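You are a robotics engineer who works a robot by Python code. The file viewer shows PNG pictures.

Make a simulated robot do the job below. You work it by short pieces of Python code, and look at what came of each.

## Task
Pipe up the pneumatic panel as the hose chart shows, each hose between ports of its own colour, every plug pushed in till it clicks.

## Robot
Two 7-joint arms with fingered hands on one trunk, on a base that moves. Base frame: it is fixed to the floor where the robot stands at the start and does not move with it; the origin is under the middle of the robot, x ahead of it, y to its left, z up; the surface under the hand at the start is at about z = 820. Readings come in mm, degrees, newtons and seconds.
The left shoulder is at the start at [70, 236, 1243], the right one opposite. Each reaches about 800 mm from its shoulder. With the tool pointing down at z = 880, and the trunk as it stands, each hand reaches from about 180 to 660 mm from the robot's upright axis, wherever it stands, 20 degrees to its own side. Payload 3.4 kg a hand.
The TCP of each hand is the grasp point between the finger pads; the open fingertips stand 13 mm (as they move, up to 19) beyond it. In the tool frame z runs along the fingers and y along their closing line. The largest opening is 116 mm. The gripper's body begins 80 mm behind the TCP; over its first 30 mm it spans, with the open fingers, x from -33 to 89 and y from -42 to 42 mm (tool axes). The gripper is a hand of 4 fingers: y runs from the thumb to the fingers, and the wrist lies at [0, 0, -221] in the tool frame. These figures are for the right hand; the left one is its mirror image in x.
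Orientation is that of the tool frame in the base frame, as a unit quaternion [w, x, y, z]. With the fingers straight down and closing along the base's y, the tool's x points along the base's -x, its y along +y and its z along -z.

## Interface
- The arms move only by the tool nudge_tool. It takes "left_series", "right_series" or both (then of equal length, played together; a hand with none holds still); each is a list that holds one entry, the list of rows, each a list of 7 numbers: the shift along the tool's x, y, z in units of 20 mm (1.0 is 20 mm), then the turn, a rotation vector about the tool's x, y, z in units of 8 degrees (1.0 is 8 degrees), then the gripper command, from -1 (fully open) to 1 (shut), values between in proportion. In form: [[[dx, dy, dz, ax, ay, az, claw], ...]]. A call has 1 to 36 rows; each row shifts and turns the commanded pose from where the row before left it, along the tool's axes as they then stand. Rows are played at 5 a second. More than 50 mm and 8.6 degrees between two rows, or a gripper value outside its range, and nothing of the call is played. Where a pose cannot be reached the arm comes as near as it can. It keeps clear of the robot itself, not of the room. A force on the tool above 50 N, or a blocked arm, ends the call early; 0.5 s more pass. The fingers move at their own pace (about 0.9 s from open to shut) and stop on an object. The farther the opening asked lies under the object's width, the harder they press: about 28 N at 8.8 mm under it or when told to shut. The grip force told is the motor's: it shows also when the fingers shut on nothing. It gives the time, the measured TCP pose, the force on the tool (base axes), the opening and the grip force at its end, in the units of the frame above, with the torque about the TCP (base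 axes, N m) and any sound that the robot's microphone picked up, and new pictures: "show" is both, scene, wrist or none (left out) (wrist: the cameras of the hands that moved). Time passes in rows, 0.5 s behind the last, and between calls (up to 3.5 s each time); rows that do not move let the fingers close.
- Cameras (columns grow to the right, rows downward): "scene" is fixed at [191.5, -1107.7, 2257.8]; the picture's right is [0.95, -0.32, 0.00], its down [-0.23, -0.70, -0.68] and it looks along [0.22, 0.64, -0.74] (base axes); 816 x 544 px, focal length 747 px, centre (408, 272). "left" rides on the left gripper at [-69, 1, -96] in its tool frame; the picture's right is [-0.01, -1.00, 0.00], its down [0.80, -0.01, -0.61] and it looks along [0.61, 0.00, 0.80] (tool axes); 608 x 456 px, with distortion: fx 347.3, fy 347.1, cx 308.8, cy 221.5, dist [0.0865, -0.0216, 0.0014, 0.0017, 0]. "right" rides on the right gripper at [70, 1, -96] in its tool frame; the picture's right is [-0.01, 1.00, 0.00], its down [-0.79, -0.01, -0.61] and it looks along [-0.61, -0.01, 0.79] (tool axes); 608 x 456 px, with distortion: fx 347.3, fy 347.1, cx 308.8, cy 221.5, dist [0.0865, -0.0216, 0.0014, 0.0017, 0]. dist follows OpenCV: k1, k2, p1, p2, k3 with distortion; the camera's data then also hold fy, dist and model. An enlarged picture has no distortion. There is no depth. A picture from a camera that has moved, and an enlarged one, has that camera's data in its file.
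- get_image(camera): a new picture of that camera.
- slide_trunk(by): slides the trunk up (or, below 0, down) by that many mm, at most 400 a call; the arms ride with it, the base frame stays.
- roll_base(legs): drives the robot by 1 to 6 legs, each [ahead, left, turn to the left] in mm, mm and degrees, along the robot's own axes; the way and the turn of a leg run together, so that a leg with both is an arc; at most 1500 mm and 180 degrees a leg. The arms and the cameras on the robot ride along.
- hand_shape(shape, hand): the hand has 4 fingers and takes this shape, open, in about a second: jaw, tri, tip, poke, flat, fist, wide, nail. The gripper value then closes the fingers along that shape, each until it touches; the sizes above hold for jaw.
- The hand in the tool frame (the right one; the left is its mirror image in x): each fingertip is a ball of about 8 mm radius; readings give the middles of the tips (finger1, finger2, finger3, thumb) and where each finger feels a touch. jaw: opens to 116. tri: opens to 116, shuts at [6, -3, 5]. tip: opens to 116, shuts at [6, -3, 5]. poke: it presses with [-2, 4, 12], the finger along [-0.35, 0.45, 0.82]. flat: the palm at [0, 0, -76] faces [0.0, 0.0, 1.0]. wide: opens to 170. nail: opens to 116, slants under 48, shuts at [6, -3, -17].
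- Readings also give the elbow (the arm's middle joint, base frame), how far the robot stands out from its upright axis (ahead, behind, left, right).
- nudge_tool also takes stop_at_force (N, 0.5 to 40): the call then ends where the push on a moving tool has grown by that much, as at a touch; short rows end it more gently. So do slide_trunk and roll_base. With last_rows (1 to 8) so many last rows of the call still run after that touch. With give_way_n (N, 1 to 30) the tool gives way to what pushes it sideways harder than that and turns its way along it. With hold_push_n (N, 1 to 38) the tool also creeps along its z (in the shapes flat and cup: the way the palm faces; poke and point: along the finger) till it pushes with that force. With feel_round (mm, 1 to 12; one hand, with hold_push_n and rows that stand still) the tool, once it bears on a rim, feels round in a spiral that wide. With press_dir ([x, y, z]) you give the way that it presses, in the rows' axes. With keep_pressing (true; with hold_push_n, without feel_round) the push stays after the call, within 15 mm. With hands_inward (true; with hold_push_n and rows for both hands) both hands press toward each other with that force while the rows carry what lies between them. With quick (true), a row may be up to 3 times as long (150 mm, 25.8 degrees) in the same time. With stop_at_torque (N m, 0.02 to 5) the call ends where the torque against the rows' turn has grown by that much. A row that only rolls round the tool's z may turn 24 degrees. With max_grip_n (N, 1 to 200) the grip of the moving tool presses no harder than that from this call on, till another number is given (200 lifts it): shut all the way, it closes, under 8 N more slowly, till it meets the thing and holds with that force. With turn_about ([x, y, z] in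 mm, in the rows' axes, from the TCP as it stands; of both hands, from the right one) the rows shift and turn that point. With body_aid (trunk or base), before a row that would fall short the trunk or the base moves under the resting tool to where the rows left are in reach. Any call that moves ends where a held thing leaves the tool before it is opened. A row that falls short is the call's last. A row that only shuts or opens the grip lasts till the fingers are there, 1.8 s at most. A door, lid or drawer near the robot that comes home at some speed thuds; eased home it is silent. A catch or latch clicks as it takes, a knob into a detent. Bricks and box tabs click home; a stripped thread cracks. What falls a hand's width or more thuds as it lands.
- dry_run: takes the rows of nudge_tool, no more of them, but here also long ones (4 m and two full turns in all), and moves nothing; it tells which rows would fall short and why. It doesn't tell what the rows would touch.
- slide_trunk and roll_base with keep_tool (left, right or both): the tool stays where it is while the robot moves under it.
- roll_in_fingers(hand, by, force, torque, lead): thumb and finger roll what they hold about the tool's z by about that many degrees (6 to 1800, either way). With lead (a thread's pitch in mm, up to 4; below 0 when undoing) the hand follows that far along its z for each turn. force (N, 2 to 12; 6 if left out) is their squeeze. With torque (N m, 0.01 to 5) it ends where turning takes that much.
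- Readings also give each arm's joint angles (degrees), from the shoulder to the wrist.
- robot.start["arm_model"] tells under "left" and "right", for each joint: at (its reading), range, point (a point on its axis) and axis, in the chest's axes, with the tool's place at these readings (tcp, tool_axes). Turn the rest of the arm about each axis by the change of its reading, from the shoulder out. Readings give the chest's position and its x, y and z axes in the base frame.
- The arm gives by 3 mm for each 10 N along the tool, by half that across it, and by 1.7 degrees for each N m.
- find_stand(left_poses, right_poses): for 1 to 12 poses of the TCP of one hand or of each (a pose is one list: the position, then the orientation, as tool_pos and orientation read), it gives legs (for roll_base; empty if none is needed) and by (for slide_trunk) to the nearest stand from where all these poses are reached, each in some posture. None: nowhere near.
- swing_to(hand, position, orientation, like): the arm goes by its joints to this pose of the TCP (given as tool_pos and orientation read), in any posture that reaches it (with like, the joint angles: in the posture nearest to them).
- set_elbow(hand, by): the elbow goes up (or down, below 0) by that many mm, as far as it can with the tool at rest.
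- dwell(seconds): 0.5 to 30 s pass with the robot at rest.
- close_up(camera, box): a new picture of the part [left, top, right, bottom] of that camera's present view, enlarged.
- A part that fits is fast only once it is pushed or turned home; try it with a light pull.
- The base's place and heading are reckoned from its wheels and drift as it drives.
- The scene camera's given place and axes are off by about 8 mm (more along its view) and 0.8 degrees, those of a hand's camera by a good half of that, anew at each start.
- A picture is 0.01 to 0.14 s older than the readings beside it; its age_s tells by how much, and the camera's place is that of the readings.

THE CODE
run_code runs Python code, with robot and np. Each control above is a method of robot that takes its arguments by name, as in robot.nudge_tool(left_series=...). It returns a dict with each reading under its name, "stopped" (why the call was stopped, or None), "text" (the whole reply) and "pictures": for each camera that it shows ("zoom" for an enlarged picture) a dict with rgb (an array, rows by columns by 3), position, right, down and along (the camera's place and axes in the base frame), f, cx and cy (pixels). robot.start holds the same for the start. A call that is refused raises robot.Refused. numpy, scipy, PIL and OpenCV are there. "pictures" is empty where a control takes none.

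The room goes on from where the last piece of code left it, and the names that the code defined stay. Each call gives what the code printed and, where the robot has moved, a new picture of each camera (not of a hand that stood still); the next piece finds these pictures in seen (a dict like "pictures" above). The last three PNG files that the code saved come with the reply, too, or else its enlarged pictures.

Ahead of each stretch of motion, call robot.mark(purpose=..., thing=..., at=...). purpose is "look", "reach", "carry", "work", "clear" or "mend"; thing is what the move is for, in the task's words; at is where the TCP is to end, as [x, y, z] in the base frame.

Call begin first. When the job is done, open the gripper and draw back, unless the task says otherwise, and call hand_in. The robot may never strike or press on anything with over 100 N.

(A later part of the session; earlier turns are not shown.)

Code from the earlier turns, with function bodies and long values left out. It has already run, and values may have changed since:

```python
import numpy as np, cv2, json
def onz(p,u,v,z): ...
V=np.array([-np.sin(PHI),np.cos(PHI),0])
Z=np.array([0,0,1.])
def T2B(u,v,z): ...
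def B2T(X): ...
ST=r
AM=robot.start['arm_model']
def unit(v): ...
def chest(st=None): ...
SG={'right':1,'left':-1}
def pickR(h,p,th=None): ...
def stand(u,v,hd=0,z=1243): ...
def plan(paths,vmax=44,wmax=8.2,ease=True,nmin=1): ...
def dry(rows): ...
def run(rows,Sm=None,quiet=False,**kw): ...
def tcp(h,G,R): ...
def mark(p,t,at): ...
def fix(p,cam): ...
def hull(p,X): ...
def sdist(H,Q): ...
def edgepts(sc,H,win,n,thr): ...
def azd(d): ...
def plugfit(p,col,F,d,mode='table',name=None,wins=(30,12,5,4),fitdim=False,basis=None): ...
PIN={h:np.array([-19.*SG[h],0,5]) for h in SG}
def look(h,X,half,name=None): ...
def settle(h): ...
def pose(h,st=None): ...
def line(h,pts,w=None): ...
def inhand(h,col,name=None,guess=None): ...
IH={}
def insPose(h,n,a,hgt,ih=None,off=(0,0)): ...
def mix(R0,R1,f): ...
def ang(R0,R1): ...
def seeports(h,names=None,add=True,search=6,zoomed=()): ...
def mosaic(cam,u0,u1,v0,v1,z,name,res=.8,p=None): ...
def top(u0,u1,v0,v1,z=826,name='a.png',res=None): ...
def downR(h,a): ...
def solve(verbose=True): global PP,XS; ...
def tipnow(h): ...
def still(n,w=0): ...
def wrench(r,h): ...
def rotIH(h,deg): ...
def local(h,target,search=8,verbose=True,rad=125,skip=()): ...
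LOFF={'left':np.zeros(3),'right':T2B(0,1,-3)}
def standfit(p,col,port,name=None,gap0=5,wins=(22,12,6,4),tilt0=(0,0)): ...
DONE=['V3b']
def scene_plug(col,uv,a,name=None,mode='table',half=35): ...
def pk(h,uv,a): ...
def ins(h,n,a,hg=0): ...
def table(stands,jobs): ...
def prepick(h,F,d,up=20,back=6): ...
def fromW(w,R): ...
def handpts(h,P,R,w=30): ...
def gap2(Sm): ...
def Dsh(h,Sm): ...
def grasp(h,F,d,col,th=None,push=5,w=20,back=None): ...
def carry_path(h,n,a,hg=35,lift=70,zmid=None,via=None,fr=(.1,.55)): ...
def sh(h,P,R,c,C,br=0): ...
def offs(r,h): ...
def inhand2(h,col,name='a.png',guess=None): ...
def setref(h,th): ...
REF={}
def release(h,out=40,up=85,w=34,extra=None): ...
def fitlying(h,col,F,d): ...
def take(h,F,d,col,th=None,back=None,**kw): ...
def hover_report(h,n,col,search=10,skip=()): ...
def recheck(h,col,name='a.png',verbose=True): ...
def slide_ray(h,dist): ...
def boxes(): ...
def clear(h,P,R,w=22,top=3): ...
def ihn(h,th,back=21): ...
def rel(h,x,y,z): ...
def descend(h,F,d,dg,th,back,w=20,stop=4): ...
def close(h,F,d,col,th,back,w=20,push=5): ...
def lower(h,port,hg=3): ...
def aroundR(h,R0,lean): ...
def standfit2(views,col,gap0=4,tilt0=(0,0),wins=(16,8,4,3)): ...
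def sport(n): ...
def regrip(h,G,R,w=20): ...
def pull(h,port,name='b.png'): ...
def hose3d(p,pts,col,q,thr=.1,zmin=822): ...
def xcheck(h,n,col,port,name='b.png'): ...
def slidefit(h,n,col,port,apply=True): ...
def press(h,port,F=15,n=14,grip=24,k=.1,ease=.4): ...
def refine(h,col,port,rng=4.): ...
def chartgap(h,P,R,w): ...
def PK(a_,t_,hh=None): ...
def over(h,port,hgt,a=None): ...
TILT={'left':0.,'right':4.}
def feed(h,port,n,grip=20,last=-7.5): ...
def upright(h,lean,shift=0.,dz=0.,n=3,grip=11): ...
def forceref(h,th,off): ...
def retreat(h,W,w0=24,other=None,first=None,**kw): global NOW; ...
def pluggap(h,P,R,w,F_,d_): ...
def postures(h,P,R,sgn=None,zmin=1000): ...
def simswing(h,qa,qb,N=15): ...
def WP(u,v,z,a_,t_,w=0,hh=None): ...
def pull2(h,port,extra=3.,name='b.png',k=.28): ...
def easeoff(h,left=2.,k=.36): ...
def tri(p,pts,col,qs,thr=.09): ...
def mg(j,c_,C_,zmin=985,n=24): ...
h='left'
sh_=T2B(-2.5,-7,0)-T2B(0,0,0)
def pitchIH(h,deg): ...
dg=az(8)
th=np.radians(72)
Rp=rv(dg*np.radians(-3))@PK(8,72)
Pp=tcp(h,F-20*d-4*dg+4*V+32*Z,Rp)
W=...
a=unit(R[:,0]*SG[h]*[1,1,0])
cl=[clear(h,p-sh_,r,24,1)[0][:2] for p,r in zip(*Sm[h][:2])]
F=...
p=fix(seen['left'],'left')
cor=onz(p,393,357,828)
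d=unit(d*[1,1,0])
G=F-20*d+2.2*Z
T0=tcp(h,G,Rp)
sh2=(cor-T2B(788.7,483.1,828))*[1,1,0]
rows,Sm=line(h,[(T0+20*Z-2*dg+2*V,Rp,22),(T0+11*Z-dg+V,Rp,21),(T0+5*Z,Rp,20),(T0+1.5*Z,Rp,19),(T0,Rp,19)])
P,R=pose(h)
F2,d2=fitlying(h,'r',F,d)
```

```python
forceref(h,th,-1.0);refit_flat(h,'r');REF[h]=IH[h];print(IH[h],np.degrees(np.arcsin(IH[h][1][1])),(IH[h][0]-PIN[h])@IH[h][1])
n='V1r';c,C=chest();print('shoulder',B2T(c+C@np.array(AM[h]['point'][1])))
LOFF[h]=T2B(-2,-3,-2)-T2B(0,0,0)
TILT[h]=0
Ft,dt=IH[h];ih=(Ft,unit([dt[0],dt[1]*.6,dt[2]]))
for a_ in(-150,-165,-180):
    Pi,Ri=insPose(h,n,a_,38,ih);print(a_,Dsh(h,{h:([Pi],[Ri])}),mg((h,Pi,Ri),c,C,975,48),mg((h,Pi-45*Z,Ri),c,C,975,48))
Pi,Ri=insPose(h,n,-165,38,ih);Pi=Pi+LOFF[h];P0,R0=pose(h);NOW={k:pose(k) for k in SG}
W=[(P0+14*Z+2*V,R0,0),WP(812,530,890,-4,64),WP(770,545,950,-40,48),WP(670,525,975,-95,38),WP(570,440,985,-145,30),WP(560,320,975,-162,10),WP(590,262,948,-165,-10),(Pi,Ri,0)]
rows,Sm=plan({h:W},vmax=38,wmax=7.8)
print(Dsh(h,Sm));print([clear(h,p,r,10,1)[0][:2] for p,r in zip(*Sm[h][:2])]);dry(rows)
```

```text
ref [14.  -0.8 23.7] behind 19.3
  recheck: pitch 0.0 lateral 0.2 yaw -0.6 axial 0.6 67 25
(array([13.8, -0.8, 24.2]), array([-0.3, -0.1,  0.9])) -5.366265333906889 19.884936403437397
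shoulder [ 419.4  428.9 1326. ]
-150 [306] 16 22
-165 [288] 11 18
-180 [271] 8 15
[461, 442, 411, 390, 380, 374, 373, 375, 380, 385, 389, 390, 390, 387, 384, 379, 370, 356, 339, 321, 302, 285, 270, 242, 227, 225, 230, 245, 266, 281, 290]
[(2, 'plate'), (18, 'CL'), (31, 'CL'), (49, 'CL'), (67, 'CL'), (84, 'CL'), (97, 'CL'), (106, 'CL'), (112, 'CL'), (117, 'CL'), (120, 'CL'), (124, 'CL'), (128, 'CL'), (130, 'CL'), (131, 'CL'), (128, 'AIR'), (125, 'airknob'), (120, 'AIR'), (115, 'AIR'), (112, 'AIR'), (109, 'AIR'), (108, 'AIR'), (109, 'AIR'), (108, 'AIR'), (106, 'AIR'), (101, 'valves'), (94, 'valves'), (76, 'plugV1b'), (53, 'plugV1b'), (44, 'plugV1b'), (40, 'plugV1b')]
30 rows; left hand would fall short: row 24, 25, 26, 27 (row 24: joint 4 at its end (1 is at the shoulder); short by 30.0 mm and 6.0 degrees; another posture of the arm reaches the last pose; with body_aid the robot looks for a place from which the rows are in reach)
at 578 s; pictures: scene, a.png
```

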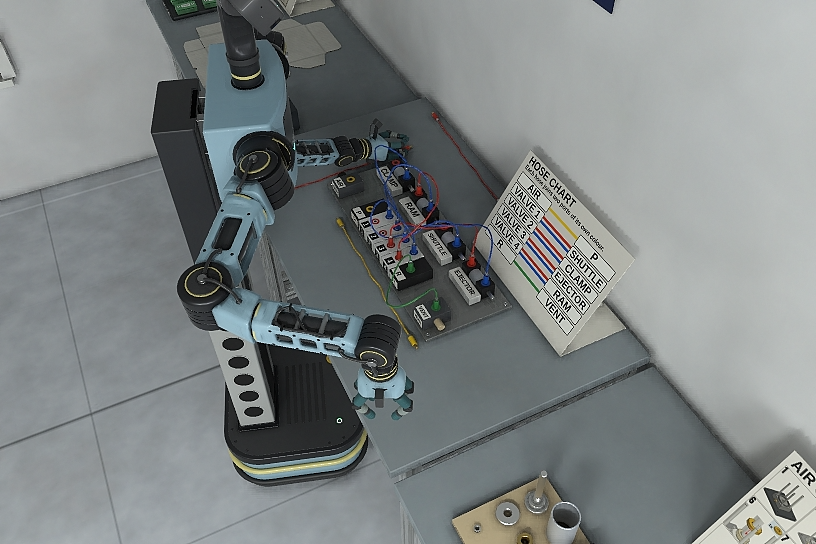

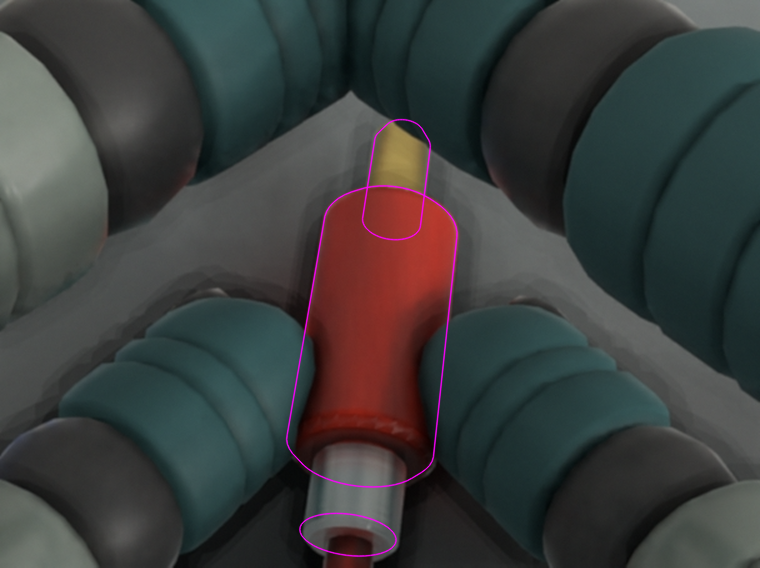

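```python
Pi,Ri=insPose(h,n,-160,36,ih);Pi=Pi+LOFF[h]
W=[(P0+14*Z+2*V,R0,0),WP(812,530,890,-4,64),WP(770,545,945,-40,48),WP(675,520,960,-95,38),WP(585,430,950,-140,30),WP(582,325,942,-156,12),WP(596,262,936,-160,-8),(Pi,Ri,0)]
rows,Sm=plan({h:W},vmax=38,wmax=7.8)
print(Dsh(h,Sm));print([clear(h,p,r,10,1)[0][:2] for p,r in zip(*Sm[h][:2])]);dry(rows)
```

```text
[461, 442, 410, 390, 380, 375, 374, 378, 384, 389, 393, 395, 395, 393, 390, 385, 375, 360, 343, 325, 310, 301, 278, 265, 262, 263, 271, 283, 291, 298]
[(2, 'plate'), (18, 'CL'), (31, 'CL'), (50, 'CL'), (67, 'CL'), (83, 'CL'), (96, 'CL'), (104, 'CL'), (109, 'CL'), (112, 'CL'), (114, 'CL'), (116, 'CL'), (119, 'CL'), (119, 'CL'), (118, 'CL'), (115, 'AIR'), (108, 'AIR'), (98, 'AIR'), (89, 'AIR'), (81, 'AIR'), (76, 'AIR'), (74, 'AIR'), (71, 'AIR'), (72, 'AIR'), (67, 'valves'), (63, 'valves'), (50, 'plugV1b'), (38, 'plugV1b'), (37, 'plugV1b'), (38, 'plugV1b')]
29 rows; every row is in reach
at 578 s; pictures: scene
```

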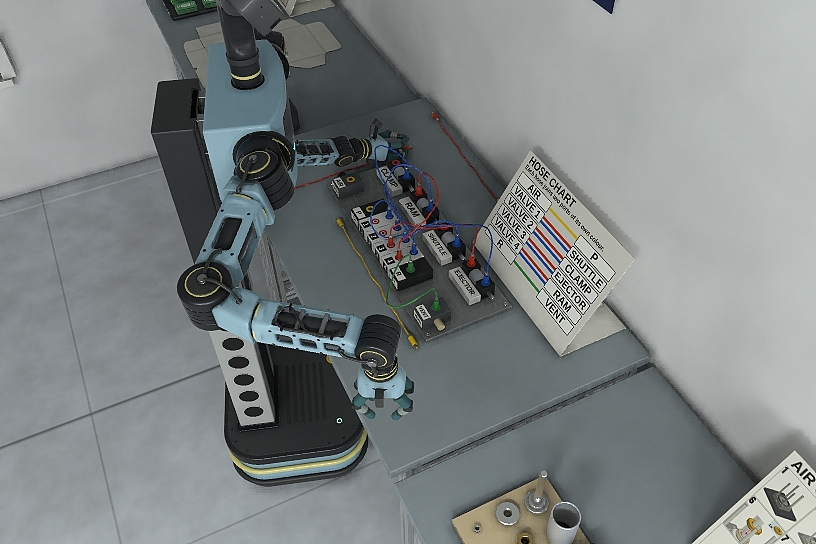

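```python
rows,Sm=plan({h:W[:4]},vmax=38,wmax=7.8)
if dry(rows):
    mark('carry','red hose plug to valve 1 red port',Pi)
    r=run(rows,Sm);offs(r,h)
    pL3=fix(robot.get_image(camera='left')['pictures']['left'],'left')
    qS=look('scene',T2B(660,260,950),150,'b.png')
    tri(qS,[(425,350),(385,265),(350,190),(340,120),(365,85),(420,105),(470,145)],'b',[pL3])
```

```text
16 rows; every row is in reach
t 582.4 stopped: None
  left T [673.3 507.3 976. ] F [0.4, 0.3, 0.5] M [-0.01, -0.03, 0.02] w 0.0 g 12.2 q [-43.2, 43.8, 38.9, 109.2, 94.0, -87.8, 0.3]
  * left_touch : [None, [20.0, 5.6, 5.2], [20.0, -7.0, 4.8], None]
  * left joints allow a turn about the tool's z of : [170.0, -170.0]
  err left [ 0.  -1.3 -1. ] 0.6
  touch offset -1.0 -> axis offset -2.3 (toward camera +), z 5.0, sep 11.1
  (425, 350) []
  (385, 265) []
  (350, 190) []
  (340, 120) []
  (365, 85) []
  (420, 105) []
  (470, 145) []
at 583 s; pictures: scene, left, b.png
```

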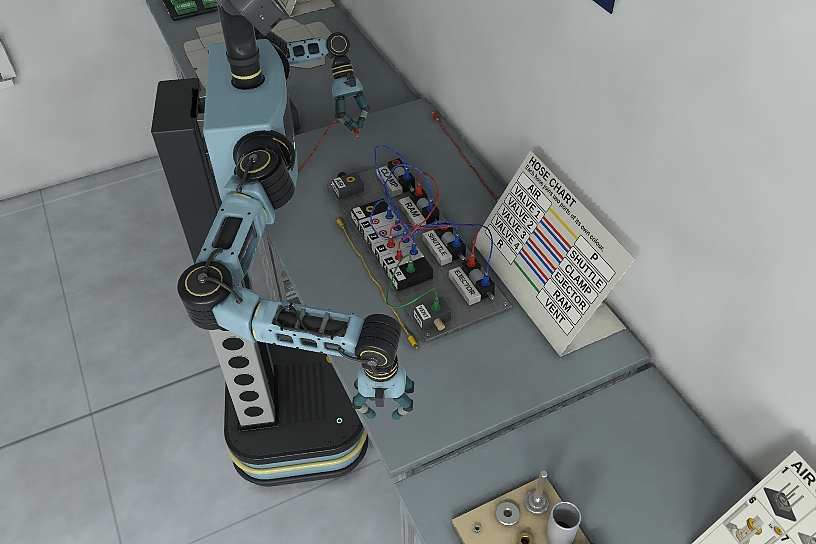

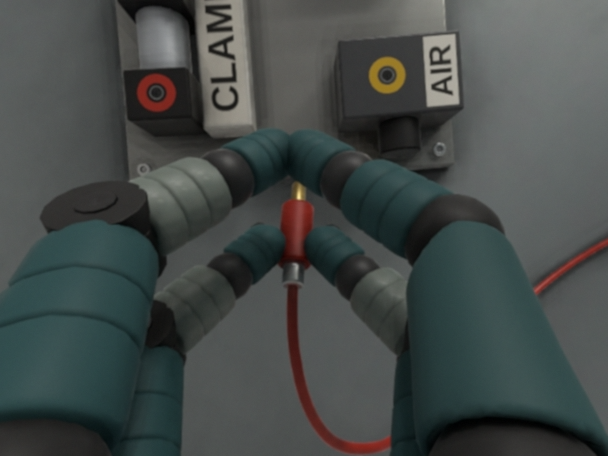

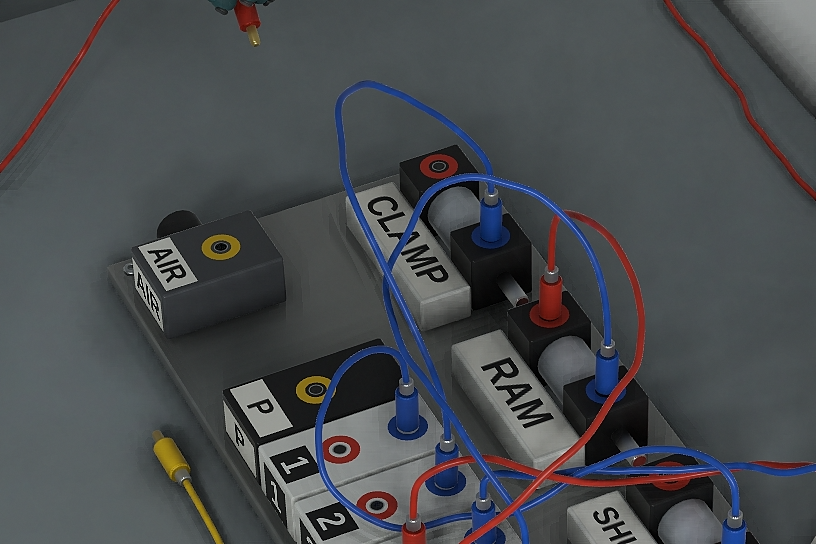

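```python
J3={'V1r':(h,Pi,Ri),'V1r low':(h,Pi-48*Z,Ri),'Rnear170':pk('left',(390,500),170),'Rnear150':pk('left',(400,490),150),'Rnear135':pk('left',(400,480),135),'SHr':ins('left','SHr',-10),'SHr5':ins('left','SHr',5)}
print(list(J3))
for dz in(0,30,60,90):print(dz,[mg(j,c+dz*Z,C,975,48) for j in J3.values()],[Dsh(h,{h:([j[1]-dz*Z],[j[2]])})[0] for j in J3.values()])
for W2 in([WP(570,430,945,-140,28),WP(560,330,935,-156,14),WP(585,262,932,-160,-4),(Pi,Ri,0)],):
    rows,Sm=plan({h:W2},vmax=38,wmax=7.8)
    for dz in(0,40,60):print([int(x) for x in Dsh(h,{h:(Sm[h][0]-dz*Z,Sm[h][1])})])
    for p_,r_ in zip(*Sm[h][:2]):
        X,rad=handpts(h,p_,r_,10);A=np.array([T2B(*x) for x in[(642,190,940),(642,215,990),(645,250,1035),(650,290,1065),(663,321,1045),(690,345,1030)]])
        print(int((np.linalg.norm(X[:,None]-A[None],axis=2)-rad[:,None]).min()),end=' ')
```

```text
['V1r', 'V1r low', 'Rnear170', 'Rnear150', 'Rnear135', 'SHr', 'SHr5']
0 [14, 21, 32, 27, 22, 26, 24] [298, 329, 454, 450, 448, 561, 550]
30 [18, 26, 33, 26, 23, -2, 27] [317, 351, 482, 478, 476, 573, 562]
60 [23, 31, 32, 26, 24, -2, -2] [338, 373, 510, 506, 504, 586, 576]
90 [29, 33, 32, 27, 25, -2, -2] [360, 397, 538, 534, 532, 601, 590]
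[384, 376, 359, 341, 322, 304, 290, 276, 258, 252, 254, 262, 277, 286, 294, 298]
[404, 396, 380, 363, 345, 328, 315, 302, 285, 280, 281, 289, 303, 312, 319, 324]
[415, 408, 392, 375, 357, 341, 329, 316, 300, 295, 296, 304, 317, 326, 333, 338]
142 142 136 124 114 107 105 94 71 50 45 40 38 35 38 36
at 583 s; pictures: none, as the robot has not moved
```

```python
W2=[WP(582,430,945,-140,30),WP(575,328,936,-156,14),WP(592,262,933,-160,-5),(Pi,Ri,0)]
rows,Sm=plan({h:W2},vmax=36,wmax=7.5);print(Dsh(h,Sm))
if dry(rows):
    r=run(rows,Sm);offs(r,h);print(B2T(np.array(ST['left_elbow'])))
    port=hover_report(h,n,'r');qS=look('scene',T2B(620,240,930),110,'b.png')
```

```text
[384, 377, 363, 347, 330, 315, 304, 290, 271, 264, 263, 267, 278, 286, 293, 298]
15 rows; every row is in reach
t 587.0 stopped: None
  left T [580.8 222.3 934.1] F [0.7, 0.2, 0.5] M [0.02, -0.06, 0.01] w 0.0 g 12.3 q [12.4, 28.0, -66.9, 130.3, 4.3, -110.6, 17.3]
  * left joints allow a turn about the tool's z of : [270.0, -170.0]
  err left [ 2.2  0.2 -0.9] 0.4
  touch None
[ 519.3  511.5 1079.2]
  recheck: pitch 0.0 lateral 0.0 yaw 0.0 axial 0.0 0 0
  local shift [-1.1 -3.1 -3.8] rot [ 0.  0. -0.] [('V1r', 49, 0.2, 11.43), ('V2r', 72, 0.1, 11.39)]
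  port - tip [ -1.1  -1.  -37. ] dir [ -1.1   3.9 -99.9]
at 587 s; pictures: scene, left, a.png, b.png
```

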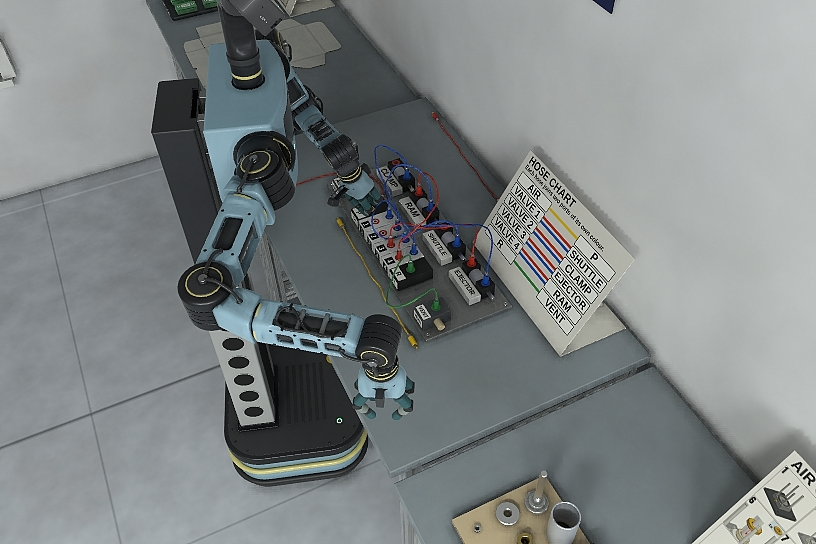

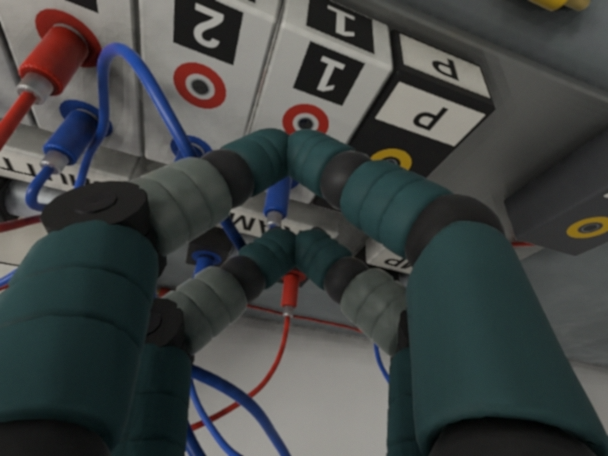

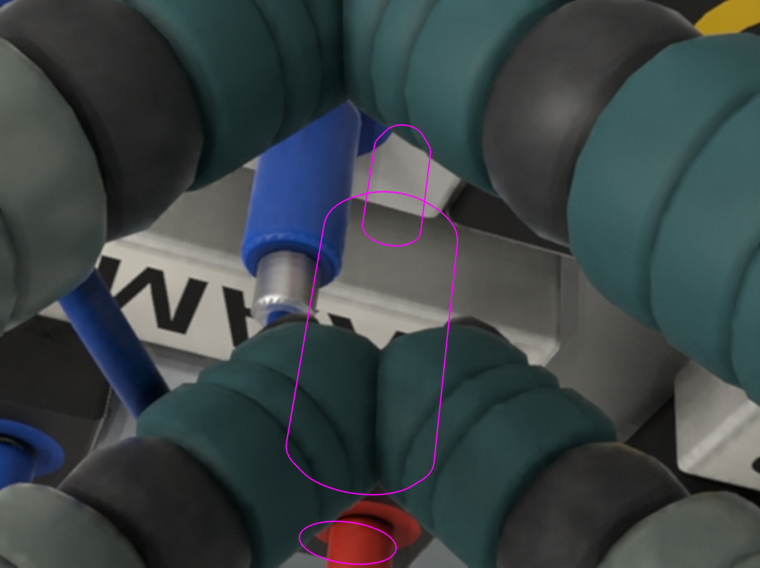

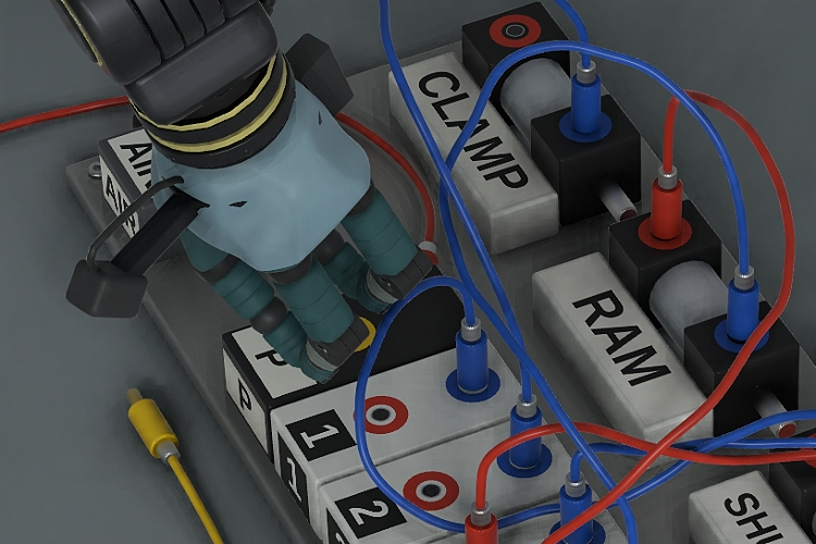

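```python
P0,R0=pose(h)
W=[WP(590,285,950,-158,-2,20),WP(600,365,975,-140,22,26)]
rows,Sm=plan({h:W},vmax=36,wmax=7.5);print(Dsh(h,Sm))
if dry(rows):
    mark('mend','dropped plug of the red hose',Sm[h][0][-1])
    r=run(rows,Sm);qS=look('scene',T2B(600,420,850),130,'b.png')
```

```text
[298, 285, 266, 256, 247, 246, 251, 260, 267]
8 rows; every row is in reach
t 589.2 stopped: None
  left T [588.6 355.2 988.4] F [0.4, 0.1, 0.4] M [0.03, -0.01, 0.02] w 25.7 g 0.0 q [-19.5, 63.4, -4.8, 137.7, 76.2, -87.4, 11.5]
  * left joints allow a turn about the tool's z of : [180.0, -170.0]
  err left [ 0.6 -0.9  0.3] 0.5
at 589 s; pictures: scene, left, b.png
```

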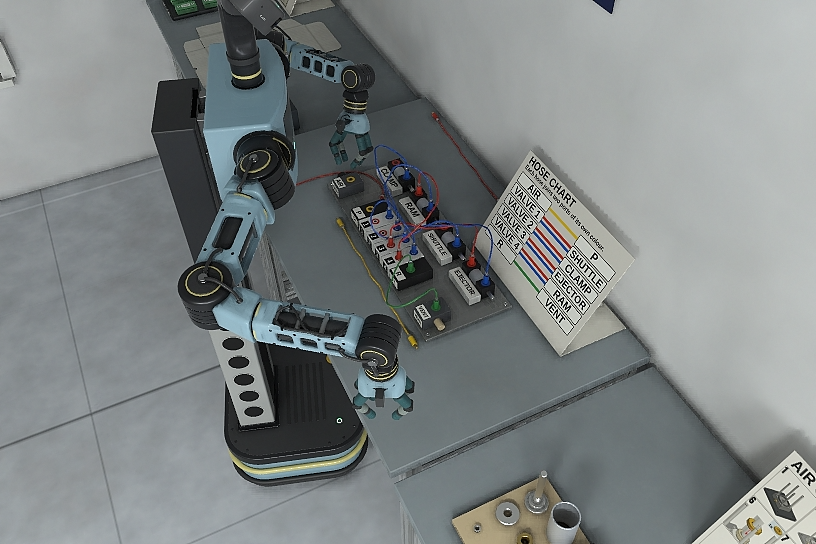

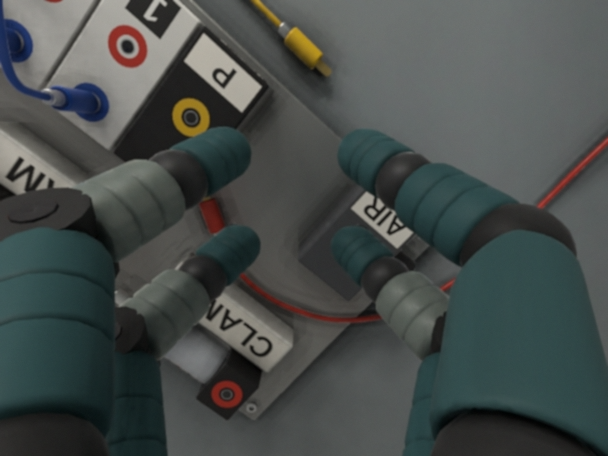

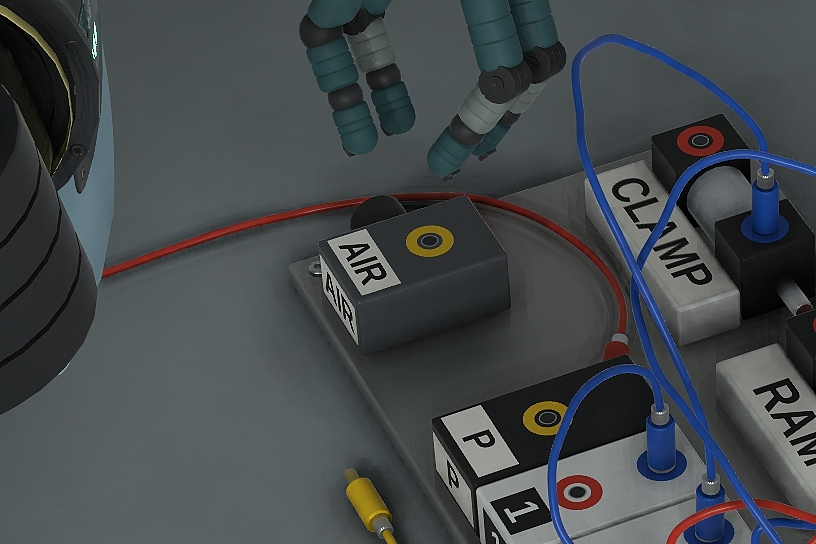

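```python
p=fix(robot.get_image(camera='left')['pictures']['left'],'left')
port=local(h,'AIR',search=10,skip=tuple(DONE),rad=200)
for uv in[(207,200),(216,230),(245,280),(290,310),(340,320),(450,285),(540,207),(605,143)]:print(uv,B2T(onz(p,*uv,833.)))
q=look(h,T2B(662,340,834),32,'a.png')
q2=look('scene',T2B(668,350,834),28,'b.png')
```

```text
local shift [ 0.2 -3.1 -3.2] rot [ 0.  0. -0.] [('P', 65, 0.1, 11.49), ('V1r', 72, 0.1, 11.39)]
(207, 200) [657. 315. 833.]
(216, 230) [672.2 334.7 833. ]
(245, 280) [691.5 378.7 833. ]
(290, 310) [688.6 424.6 833. ]
(340, 320) [668.2 463.  833. ]
(450, 285) [585.4 509.8 833. ]
(540, 207) [496.7 513.1 833. ]
(605, 143) [437.9 510.  833. ]
at 589 s; pictures: a.png, b.png
```

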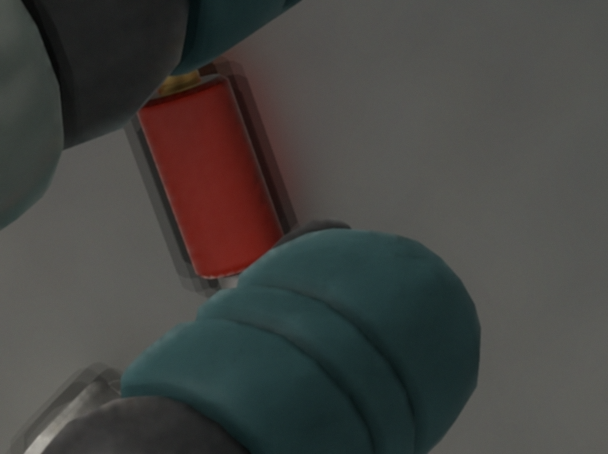

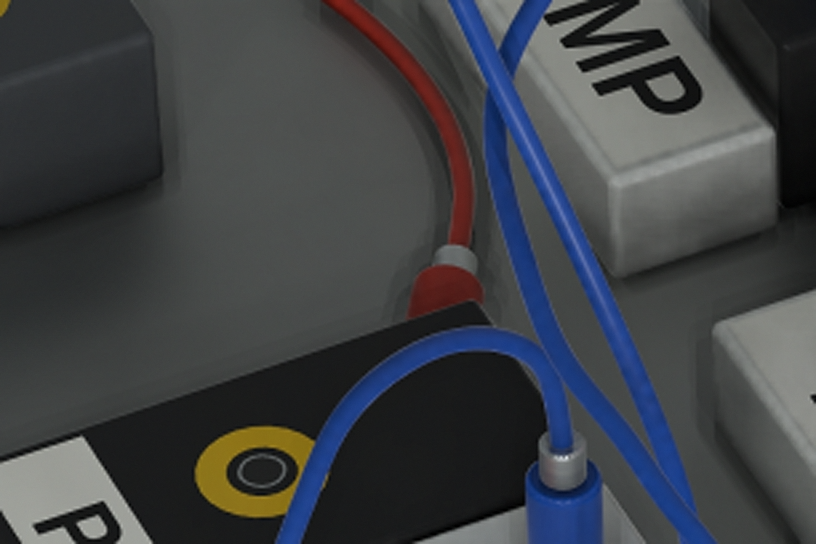

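```python
def HP(u,v,z,a_,t_,hh='left'):
    R=PK(a_,t_,hh);return hh,tcp(hh,T2B(u,v,z),R),R
J4={'hang':HP(450,450,1290,-75,65),'V1r':ins('left','V1r',-160,30),'trL':pk('left',(445,450),100),'trR':pk('right',(445,450),100),'SHrL':ins('left','SHr',-5),'SHrR':ins('right','SHr',5),'R2':pk('left',(955,174),-68),'CLr':ins('left','CLr',0),'R2tr':pk('left',(900,610),10),'V2r':ins('left','V2r',-175,30)}
print(list(J4))
for s_ in[(224,60,0),(224,120,0),(260,60,-10),(260,120,-10),(290,60,0),(290,120,0),(290,100,-20),(290,150,-20),(180,232,-18)]:
  for z_ in(1325,1250,1185):
    c_,C_=stand(*s_,z_);print(s_,z_,[mg(j,c_,C_,960,24) for j in J4.values()])
```

```text
['hang', 'V1r', 'trL', 'trR', 'SHrL', 'SHrR', 'R2', 'CLr', 'R2tr', 'V2r']
(224, 60, 0) 1325 [7, 15, 3, -2, -2, -2, -2, -2, -2, 17]
(224, 60, 0) 1250 [6, 7, 1, -1, -2, -2, -2, -2, -2, 9]
(224, 60, 0) 1185 [2, 3, -1, -1, -2, -2, -2, 23, 42, 4]
(224, 120, 0) 1325 [13, 21, 4, -2, -2, -2, -2, -2, -2, 24]
(224, 120, 0) 1250 [9, 13, 4, 12, -2, -2, -2, 29, 35, 16]
(224, 120, 0) 1185 [7, 9, -1, 16, -2, -2, -2, 22, 57, 12]
(260, 60, -10) 1325 [-1, 3, 6, -2, 37, -2, -2, 36, -2, 4]
(260, 60, -10) 1250 [-1, -1, -1, -2, 35, -2, -2, 32, 45, -1]
(260, 60, -10) 1185 [-1, -1, -1, -1, 32, -2, -2, 23, 61, -1]
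(260, 120, -10) 1325 [0, 8, 5, -2, 32, -2, -2, 38, -2, 11]
(260, 120, -10) 1250 [-1, -1, 0, -1, 33, -2, -2, 34, 49, 2]
(260, 120, -10) 1185 [-1, -1, 0, -1, 31, -2, -2, 23, 56, -1]
(290, 60, 0) 1325 [3, 5, 2, -2, 30, -2, -2, 35, -2, 7]
(290, 60, 0) 1250 [-1, -1, -1, -1, 33, -2, -2, 31, 46, -1]
(290, 60, 0) 1185 [-1, -1, -1, -1, 31, -2, -2, 27, 65, -1]
(290, 120, 0) 1325 [4, 11, 3, -1, 16, -2, -2, 36, -2, 14]
(290, 120, 0) 1250 [2, 2, 1, 14, 24, 20, -2, 33, 46, 6]
(290, 120, 0) 1185 [3, -1, 1, 14, 25, 23, -2, 28, 56, 2]
(290, 100, -20) 1325 [-1, -1, 11, -2, 27, -2, -2, 43, 39, -1]
(290, 100, -20) 1250 [-1, -1, 6, -1, 24, -2, 39, 28, 46, -1]
(290, 100, -20) 1185 [-1, -1, 1, -1, 24, -2, 50, 33, 35, -1]
(290, 150, -20) 1325 [-1, 2, 10, -2, 26, -2, -2, 43, 34, 6]
(290, 150, -20) 1250 [-1, -1, 7, -1, 22, -2, 43, 29, 44, -1]
(290, 150, -20) 1185 [-1, -1, 4, -1, 21, -2, 51, 30, 22, -1]
(180, 232, -18) 1325 [-1, 28, 6, -2, -2, -2, -2, 34, -2, 32]
(180, 232, -18) 1250 [7, 20, 7, 15, -2, -2, -2, 31, 40, 25]
(180, 232, -18) 1185 [11, 16, 4, 20, -2, -2, -2, 27, 17, 21]
at 589 s; pictures: none, as the robot has not moved
```

```python
c,C=chest()
W=[WP(545,450,965,-160,42,25),WP(465,505,910,-178,64,24),WP(425,512,878,-182,73,23)]
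rows,Sm=plan({h:W},vmax=40,wmax=8);print(Dsh(h,Sm));print([clear(h,p-sh_,r,24,1)[0][:2] for p,r in zip(*Sm[h][:2])])
if dry(rows):
    mark('mend','near plug of the red hose',Sm[h][0][-1])
    r=run(rows,Sm)
```

```text
[267, 273, 286, 301, 315, 332, 352, 373, 395, 416, 427]
[(99, 'AIR'), (98, 'AIR'), (95, 'AIR'), (92, 'AIR'), (89, 'AIR'), (85, 'AIR'), (82, 'AIR'), (73, 'AIR'), (70, 'AIR'), (61, 'AIR'), (51, 'AIR')]
10 rows; every row is in reach
t 591.8 stopped: None
  left T [421.6 512.9 898.5] F [0.0, 0.6, 0.4] M [0.01, -0.01, 0.0] w 22.5 g 0.1 q [-14.4, 62.2, -38.8, 97.0, 92.5, -106.2, -54.4]
  * left joints allow a turn about the tool's z of : [110.0, -220.0]
  err left [-5.  -0.4  1. ] 0.5
at 592 s; pictures: scene, left
```

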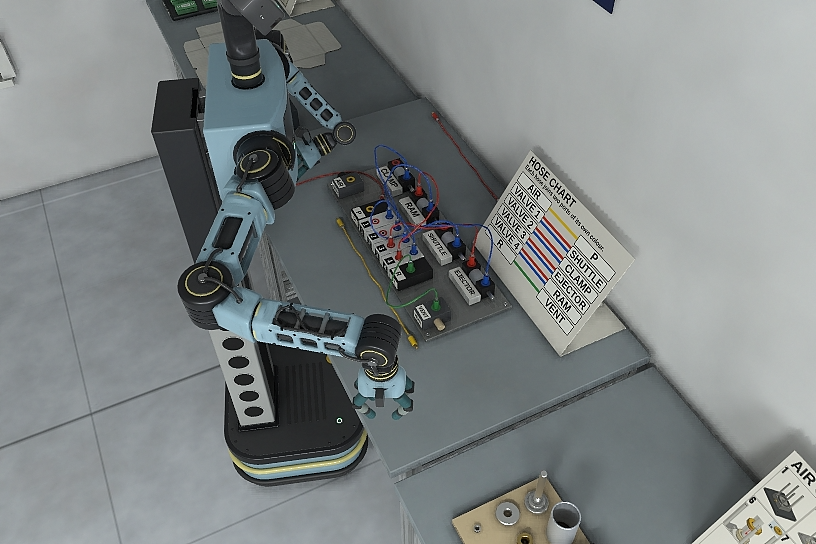

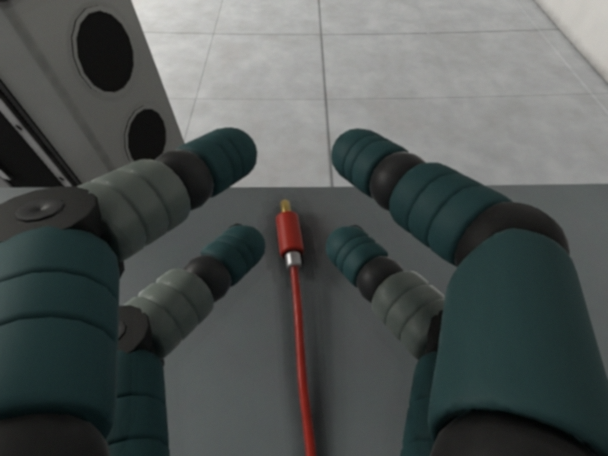

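```python
p=fix(seen['left'],'left');F=onz(p,287,216,826);d=unit(F-onz(p,292,250,826))
F,d=fitlying(h,'r',F,d);F[2]=826.;d=unit(d*[1,1,0])
for a_ in(182,185,188):
  for t_ in(75,74):
    Rp=PK(a_,t_);T0=tcp(h,F-19*d+1.5*Z,Rp);print(a_,t_,clear(h,T0-sh_,Rp,20,2),mg((h,T0,Rp),c,C,975,48))
```

```text
table [365.9 505.7 826. ] -173.4 (98, 32)
  free5 [365.8 505.7 825.9] -173.3 pitch 0.6 (99, 32)
  free  [365.8 505.7 825.9] -173.4 (98, 32)
182 75 [(22, 'airknob', 52), (31, 'plate', 50)] 33
182 74 [(25, 'airknob', 52), (34, 'plate', 50)] 35
185 75 [(31, 'airknob', 52), (36, 'plate', 50)] 34
185 74 [(33, 'airknob', 52), (38, 'plate', 50)] 35
188 75 [(40, 'plate', 50), (41, 'airknob', 52)] 35
188 74 [(42, 'airknob', 52), (42, 'plate', 50)] 35
at 592 s; pictures: a.png
```

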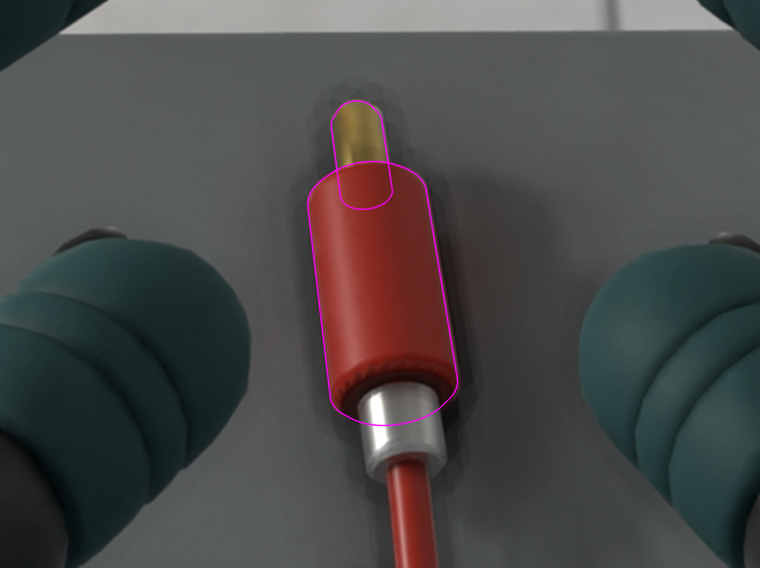

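```python
th=np.radians(75.5);dg=d.copy();Rp=pickR(h,dg,th);T0=tcp(h,F-19.3*d+2.5*Z,Rp)
rows,Sm=plan({h:[(T0+20*Z-3*dg,Rp,23)]},vmax=24)
mark('mend','near plug of the red hose',T0)
r=run(rows,Sm,quiet=True)
F,d=fitlying(h,'r',F,d);F[2]=np.clip(F[2],825,826.5)
r=descend(h,F,d,dg,th,19.3,w=20)
F2,d2=fitlying(h,'r',F,d)
```

```text
err left [ 0.8 -0.2 -1. ] 0.4
  table [366.8 505.4 826. ] -173.2 (100, 33)
  free5 [365.7 505.2 824.7] -173.3 pitch 1.1 (97, 33)
  free  [365.8 505.2 824.7] -173.3 (96, 33)
  pinch err [ 0.2 -0.2  0.1] [0.2, 0.4, -0.4] [-0.01, -0.03, 0.0] None None
  table [364.8 505.3 825.1] -173.1 (74, 30)
  free5 [364.2 505.2 824.5] -173.2 pitch 1.1 (75, 30)
  free  [364.7 505.2 824.9] -173.1 (75, 30)
at 595 s; pictures: scene, left, a.png
```

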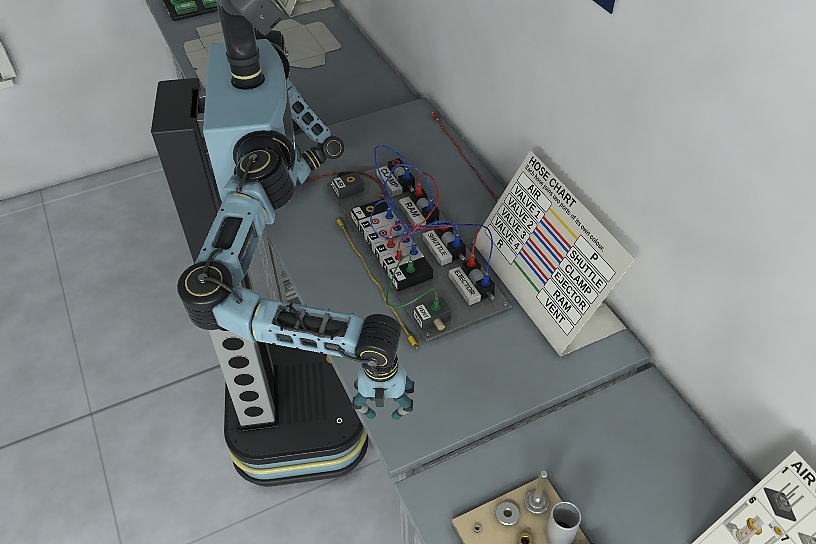

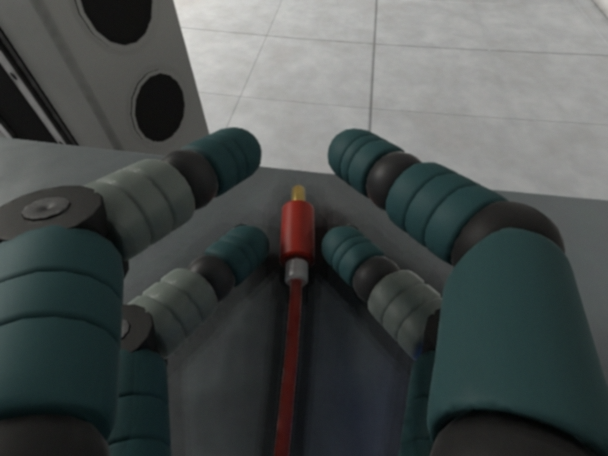

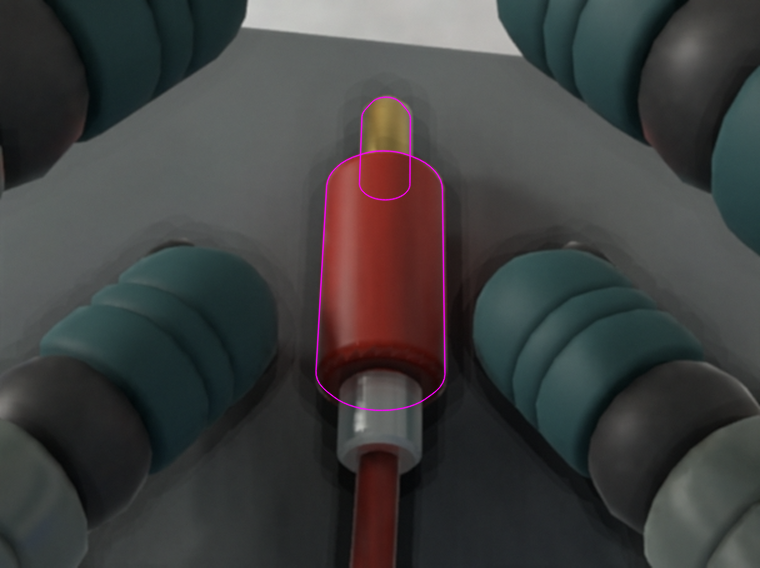

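```python
r=close(h,T2B(364.7,505.2,825),d2,'r',th,19.3,w=20,push=6)
```

```text
t 597.0 stopped: None
  left T [386.1 507.4 846.5] F [0.4, -1.0, 4.5] M [-0.07, 0.02, 0.0] w 0.0 g 11.9 q [-16.6, 55.0, -40.6, 83.6, 92.0, -99.9, -60.1]
  * left_mean force : [0.28, -0.28, 3.01]
  * left_touch : [None, [19.9, 9.0, 6.6], [18.3, -4.6, 4.7], None]
  * right_mean force : [-0.07, 0.03, 0.14]
  * left joints allow a turn about the tool's z of : [110.0, -230.0]
  touch offset -0.1 -> axis offset -0.2 (toward camera +), z 5.7, sep 11.6
  pinch [385.2 506.4 825.7] behind by lying fit 20.5, above axis 0.7 [[-18.8, 7.3, 4.2], [18.9, 13.0, 5.2], [18.9, -10.2, 4.3], [-19.1, -3.1, 4.0]]
in hand F [14.1  1.4 23. ] theta 74.7 yaw -0.9 pinch behind 18.6 off-axis [-0.  -1.6 -0. ] (59, 29)
  ref [14.3  1.4 23.2] theta 75.1 offset -0.1 behind 18.8
at 597 s; pictures: scene, left, a.png
```

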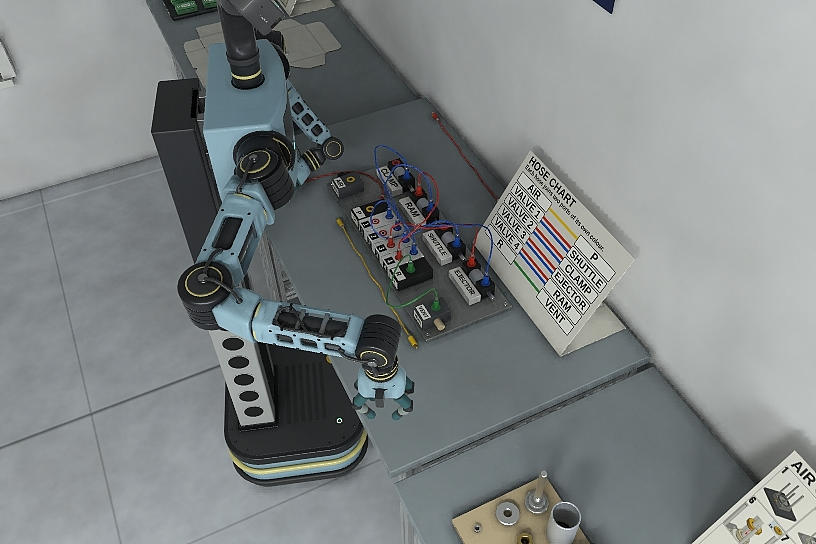

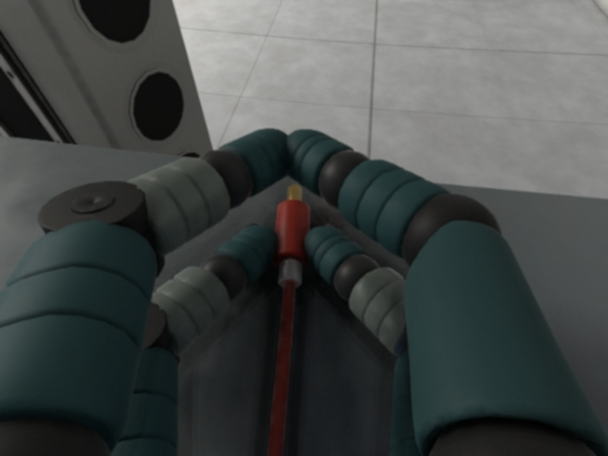

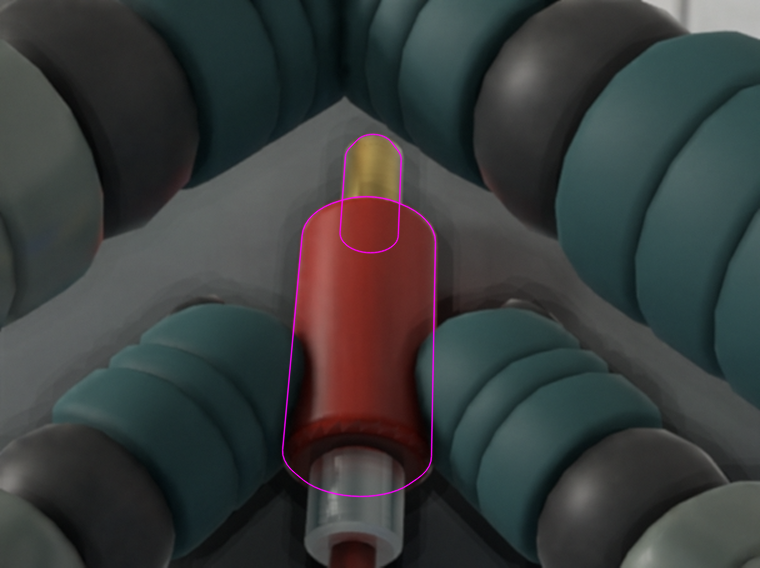

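```python
refit_flat(h,'r');REF[h]=IH[h];P0,R0=pose(h)
W=[(P0+14*Z-3*dg,R0,0),WP(450,525,935,-166,60),WP(545,550,1060,-145,42),WP(600,560,1140,-130,32)]
rows,Sm=plan({h:W},vmax=34,wmax=7);print(Dsh(h,Sm))
rows2,Sm2=plan({h:W+[WP(635,525,1250,-122,28)]},vmax=34,wmax=7);print(Dsh(h,Sm2));dry(rows2)
if dry(rows):
    mark('mend','lift the dropped red plug out by its hose',Sm2[h][0][-1])
    r=run(rows,Sm);offs(r,h);recheck(h,'r','a.png');qS=look('scene',T2B(650,450,930),170,'b.png')
```

```text
recheck: pitch -0.0 lateral 0.0 yaw -0.1 axial -0.0 63 30
[469, 454, 420, 393, 371, 352, 340, 330, 324, 320, 319, 320, 321, 323]
[469, 453, 417, 390, 366, 349, 336, 328, 322, 319, 320, 322, 326, 331, 334, 337, 339]
16 rows; every row is in reach
13 rows; every row is in reach
t 600.3 stopped: None
  left T [ 593.2  551.2 1152.3] F [0.5, -0.4, -0.9] M [0.01, -0.05, -0.01] w 0.0 g 11.8 q [30.7, 138.9, -59.2, 124.1, 146.2, -77.4, -43.9]
  * left_touch : [None, [19.8, 8.0, 3.9], [19.2, -4.3, 4.5], None]
  * left joints allow a turn about the tool's z of : [150.0, -220.0]
  err left [ 1.7  0.8 -3. ] 0.4
  touch offset -0.5 -> axis offset -1.1 (toward camera +), z 4.2, sep 11.6
  recheck: pitch -3.6 lateral -0.3 yaw 0.3 axial -0.4 65 32
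at 601 s; pictures: scene, left, a.png, b.png
```

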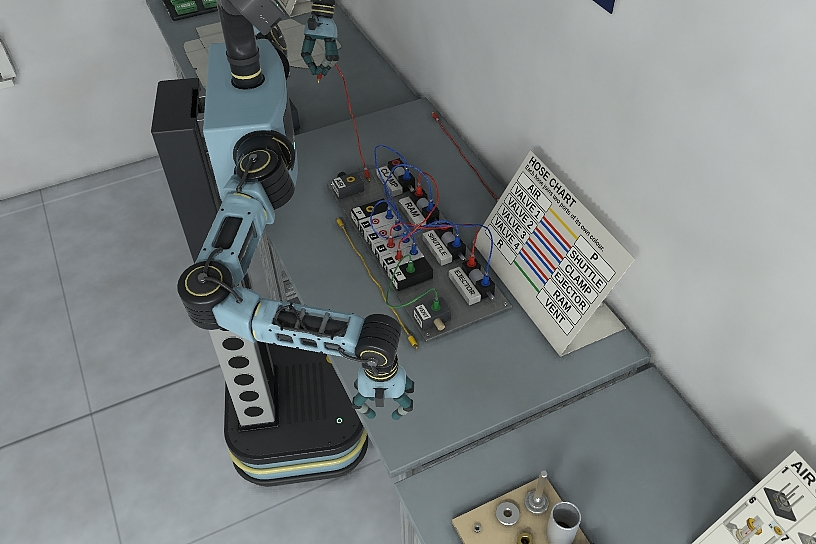

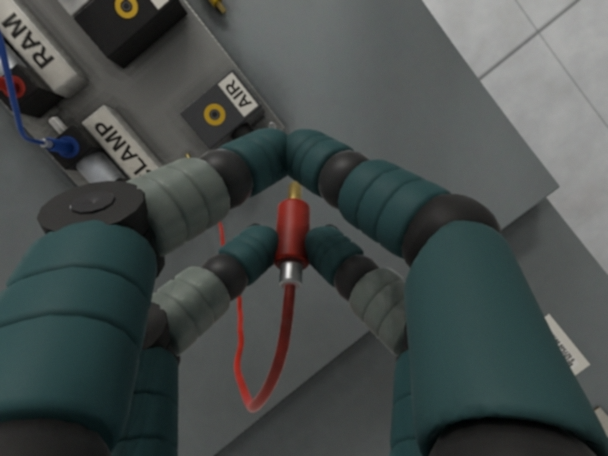

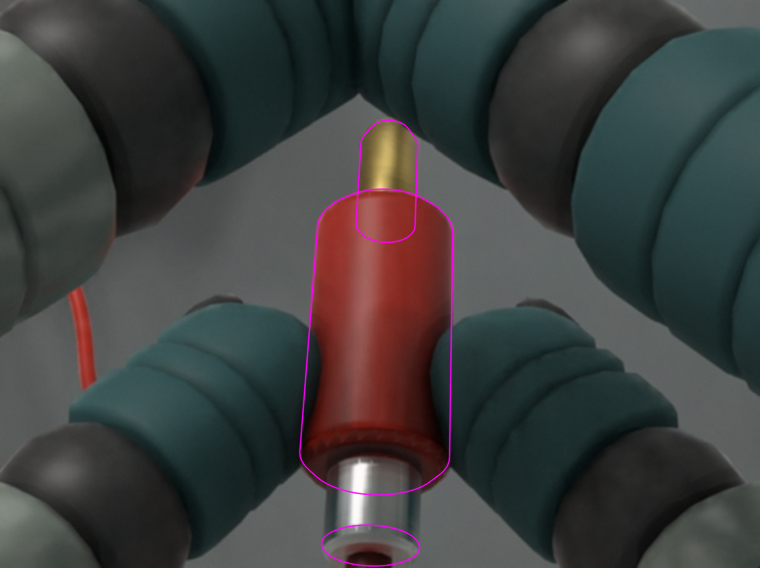

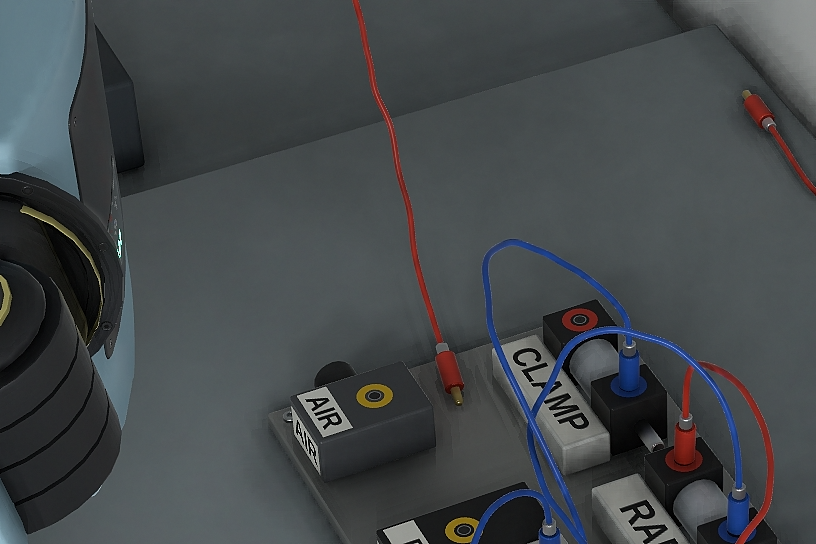

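```python
W=[WP(632,545,1195,-126,30),WP(660,515,1235,-122,30)]
rows,Sm=plan({h:W},vmax=16,wmax=5);print(Dsh(h,Sm))
if dry(rows):
    r=run(rows,Sm);offs(r,h);recheck(h,'r','a.png');qS=look('scene',T2B(680,520,900),130,'b.png')
```

```text
[324, 325, 328, 331, 334, 337, 341, 345, 349, 351, 353]
10 rows; every row is in reach
t 603.9 stopped: None
  left T [ 654.9  502.7 1249. ] F [-0.5, -1.2, 0.3] M [-0.03, 0.02, 0.0] w 0.0 g 12.0 q [40.4, 126.7, -38.4, 116.2, 147.4, -92.4, -12.9]
  * left_touch : [None, [19.5, 8.1, 4.1], [19.2, -5.7, 4.1], None]
  * left joints allow a turn about the tool's z of : [180.0, -200.0]
  err left [ 3.6 -2.1 -2. ] 0.4
  touch offset -0.4 -> axis offset -0.9 (toward camera +), z 4.1, sep 11.6
  recheck: pitch -5.2 lateral -0.3 yaw 0.3 axial 0.2 66 33
at 605 s; pictures: scene, left, a.png, b.png
```

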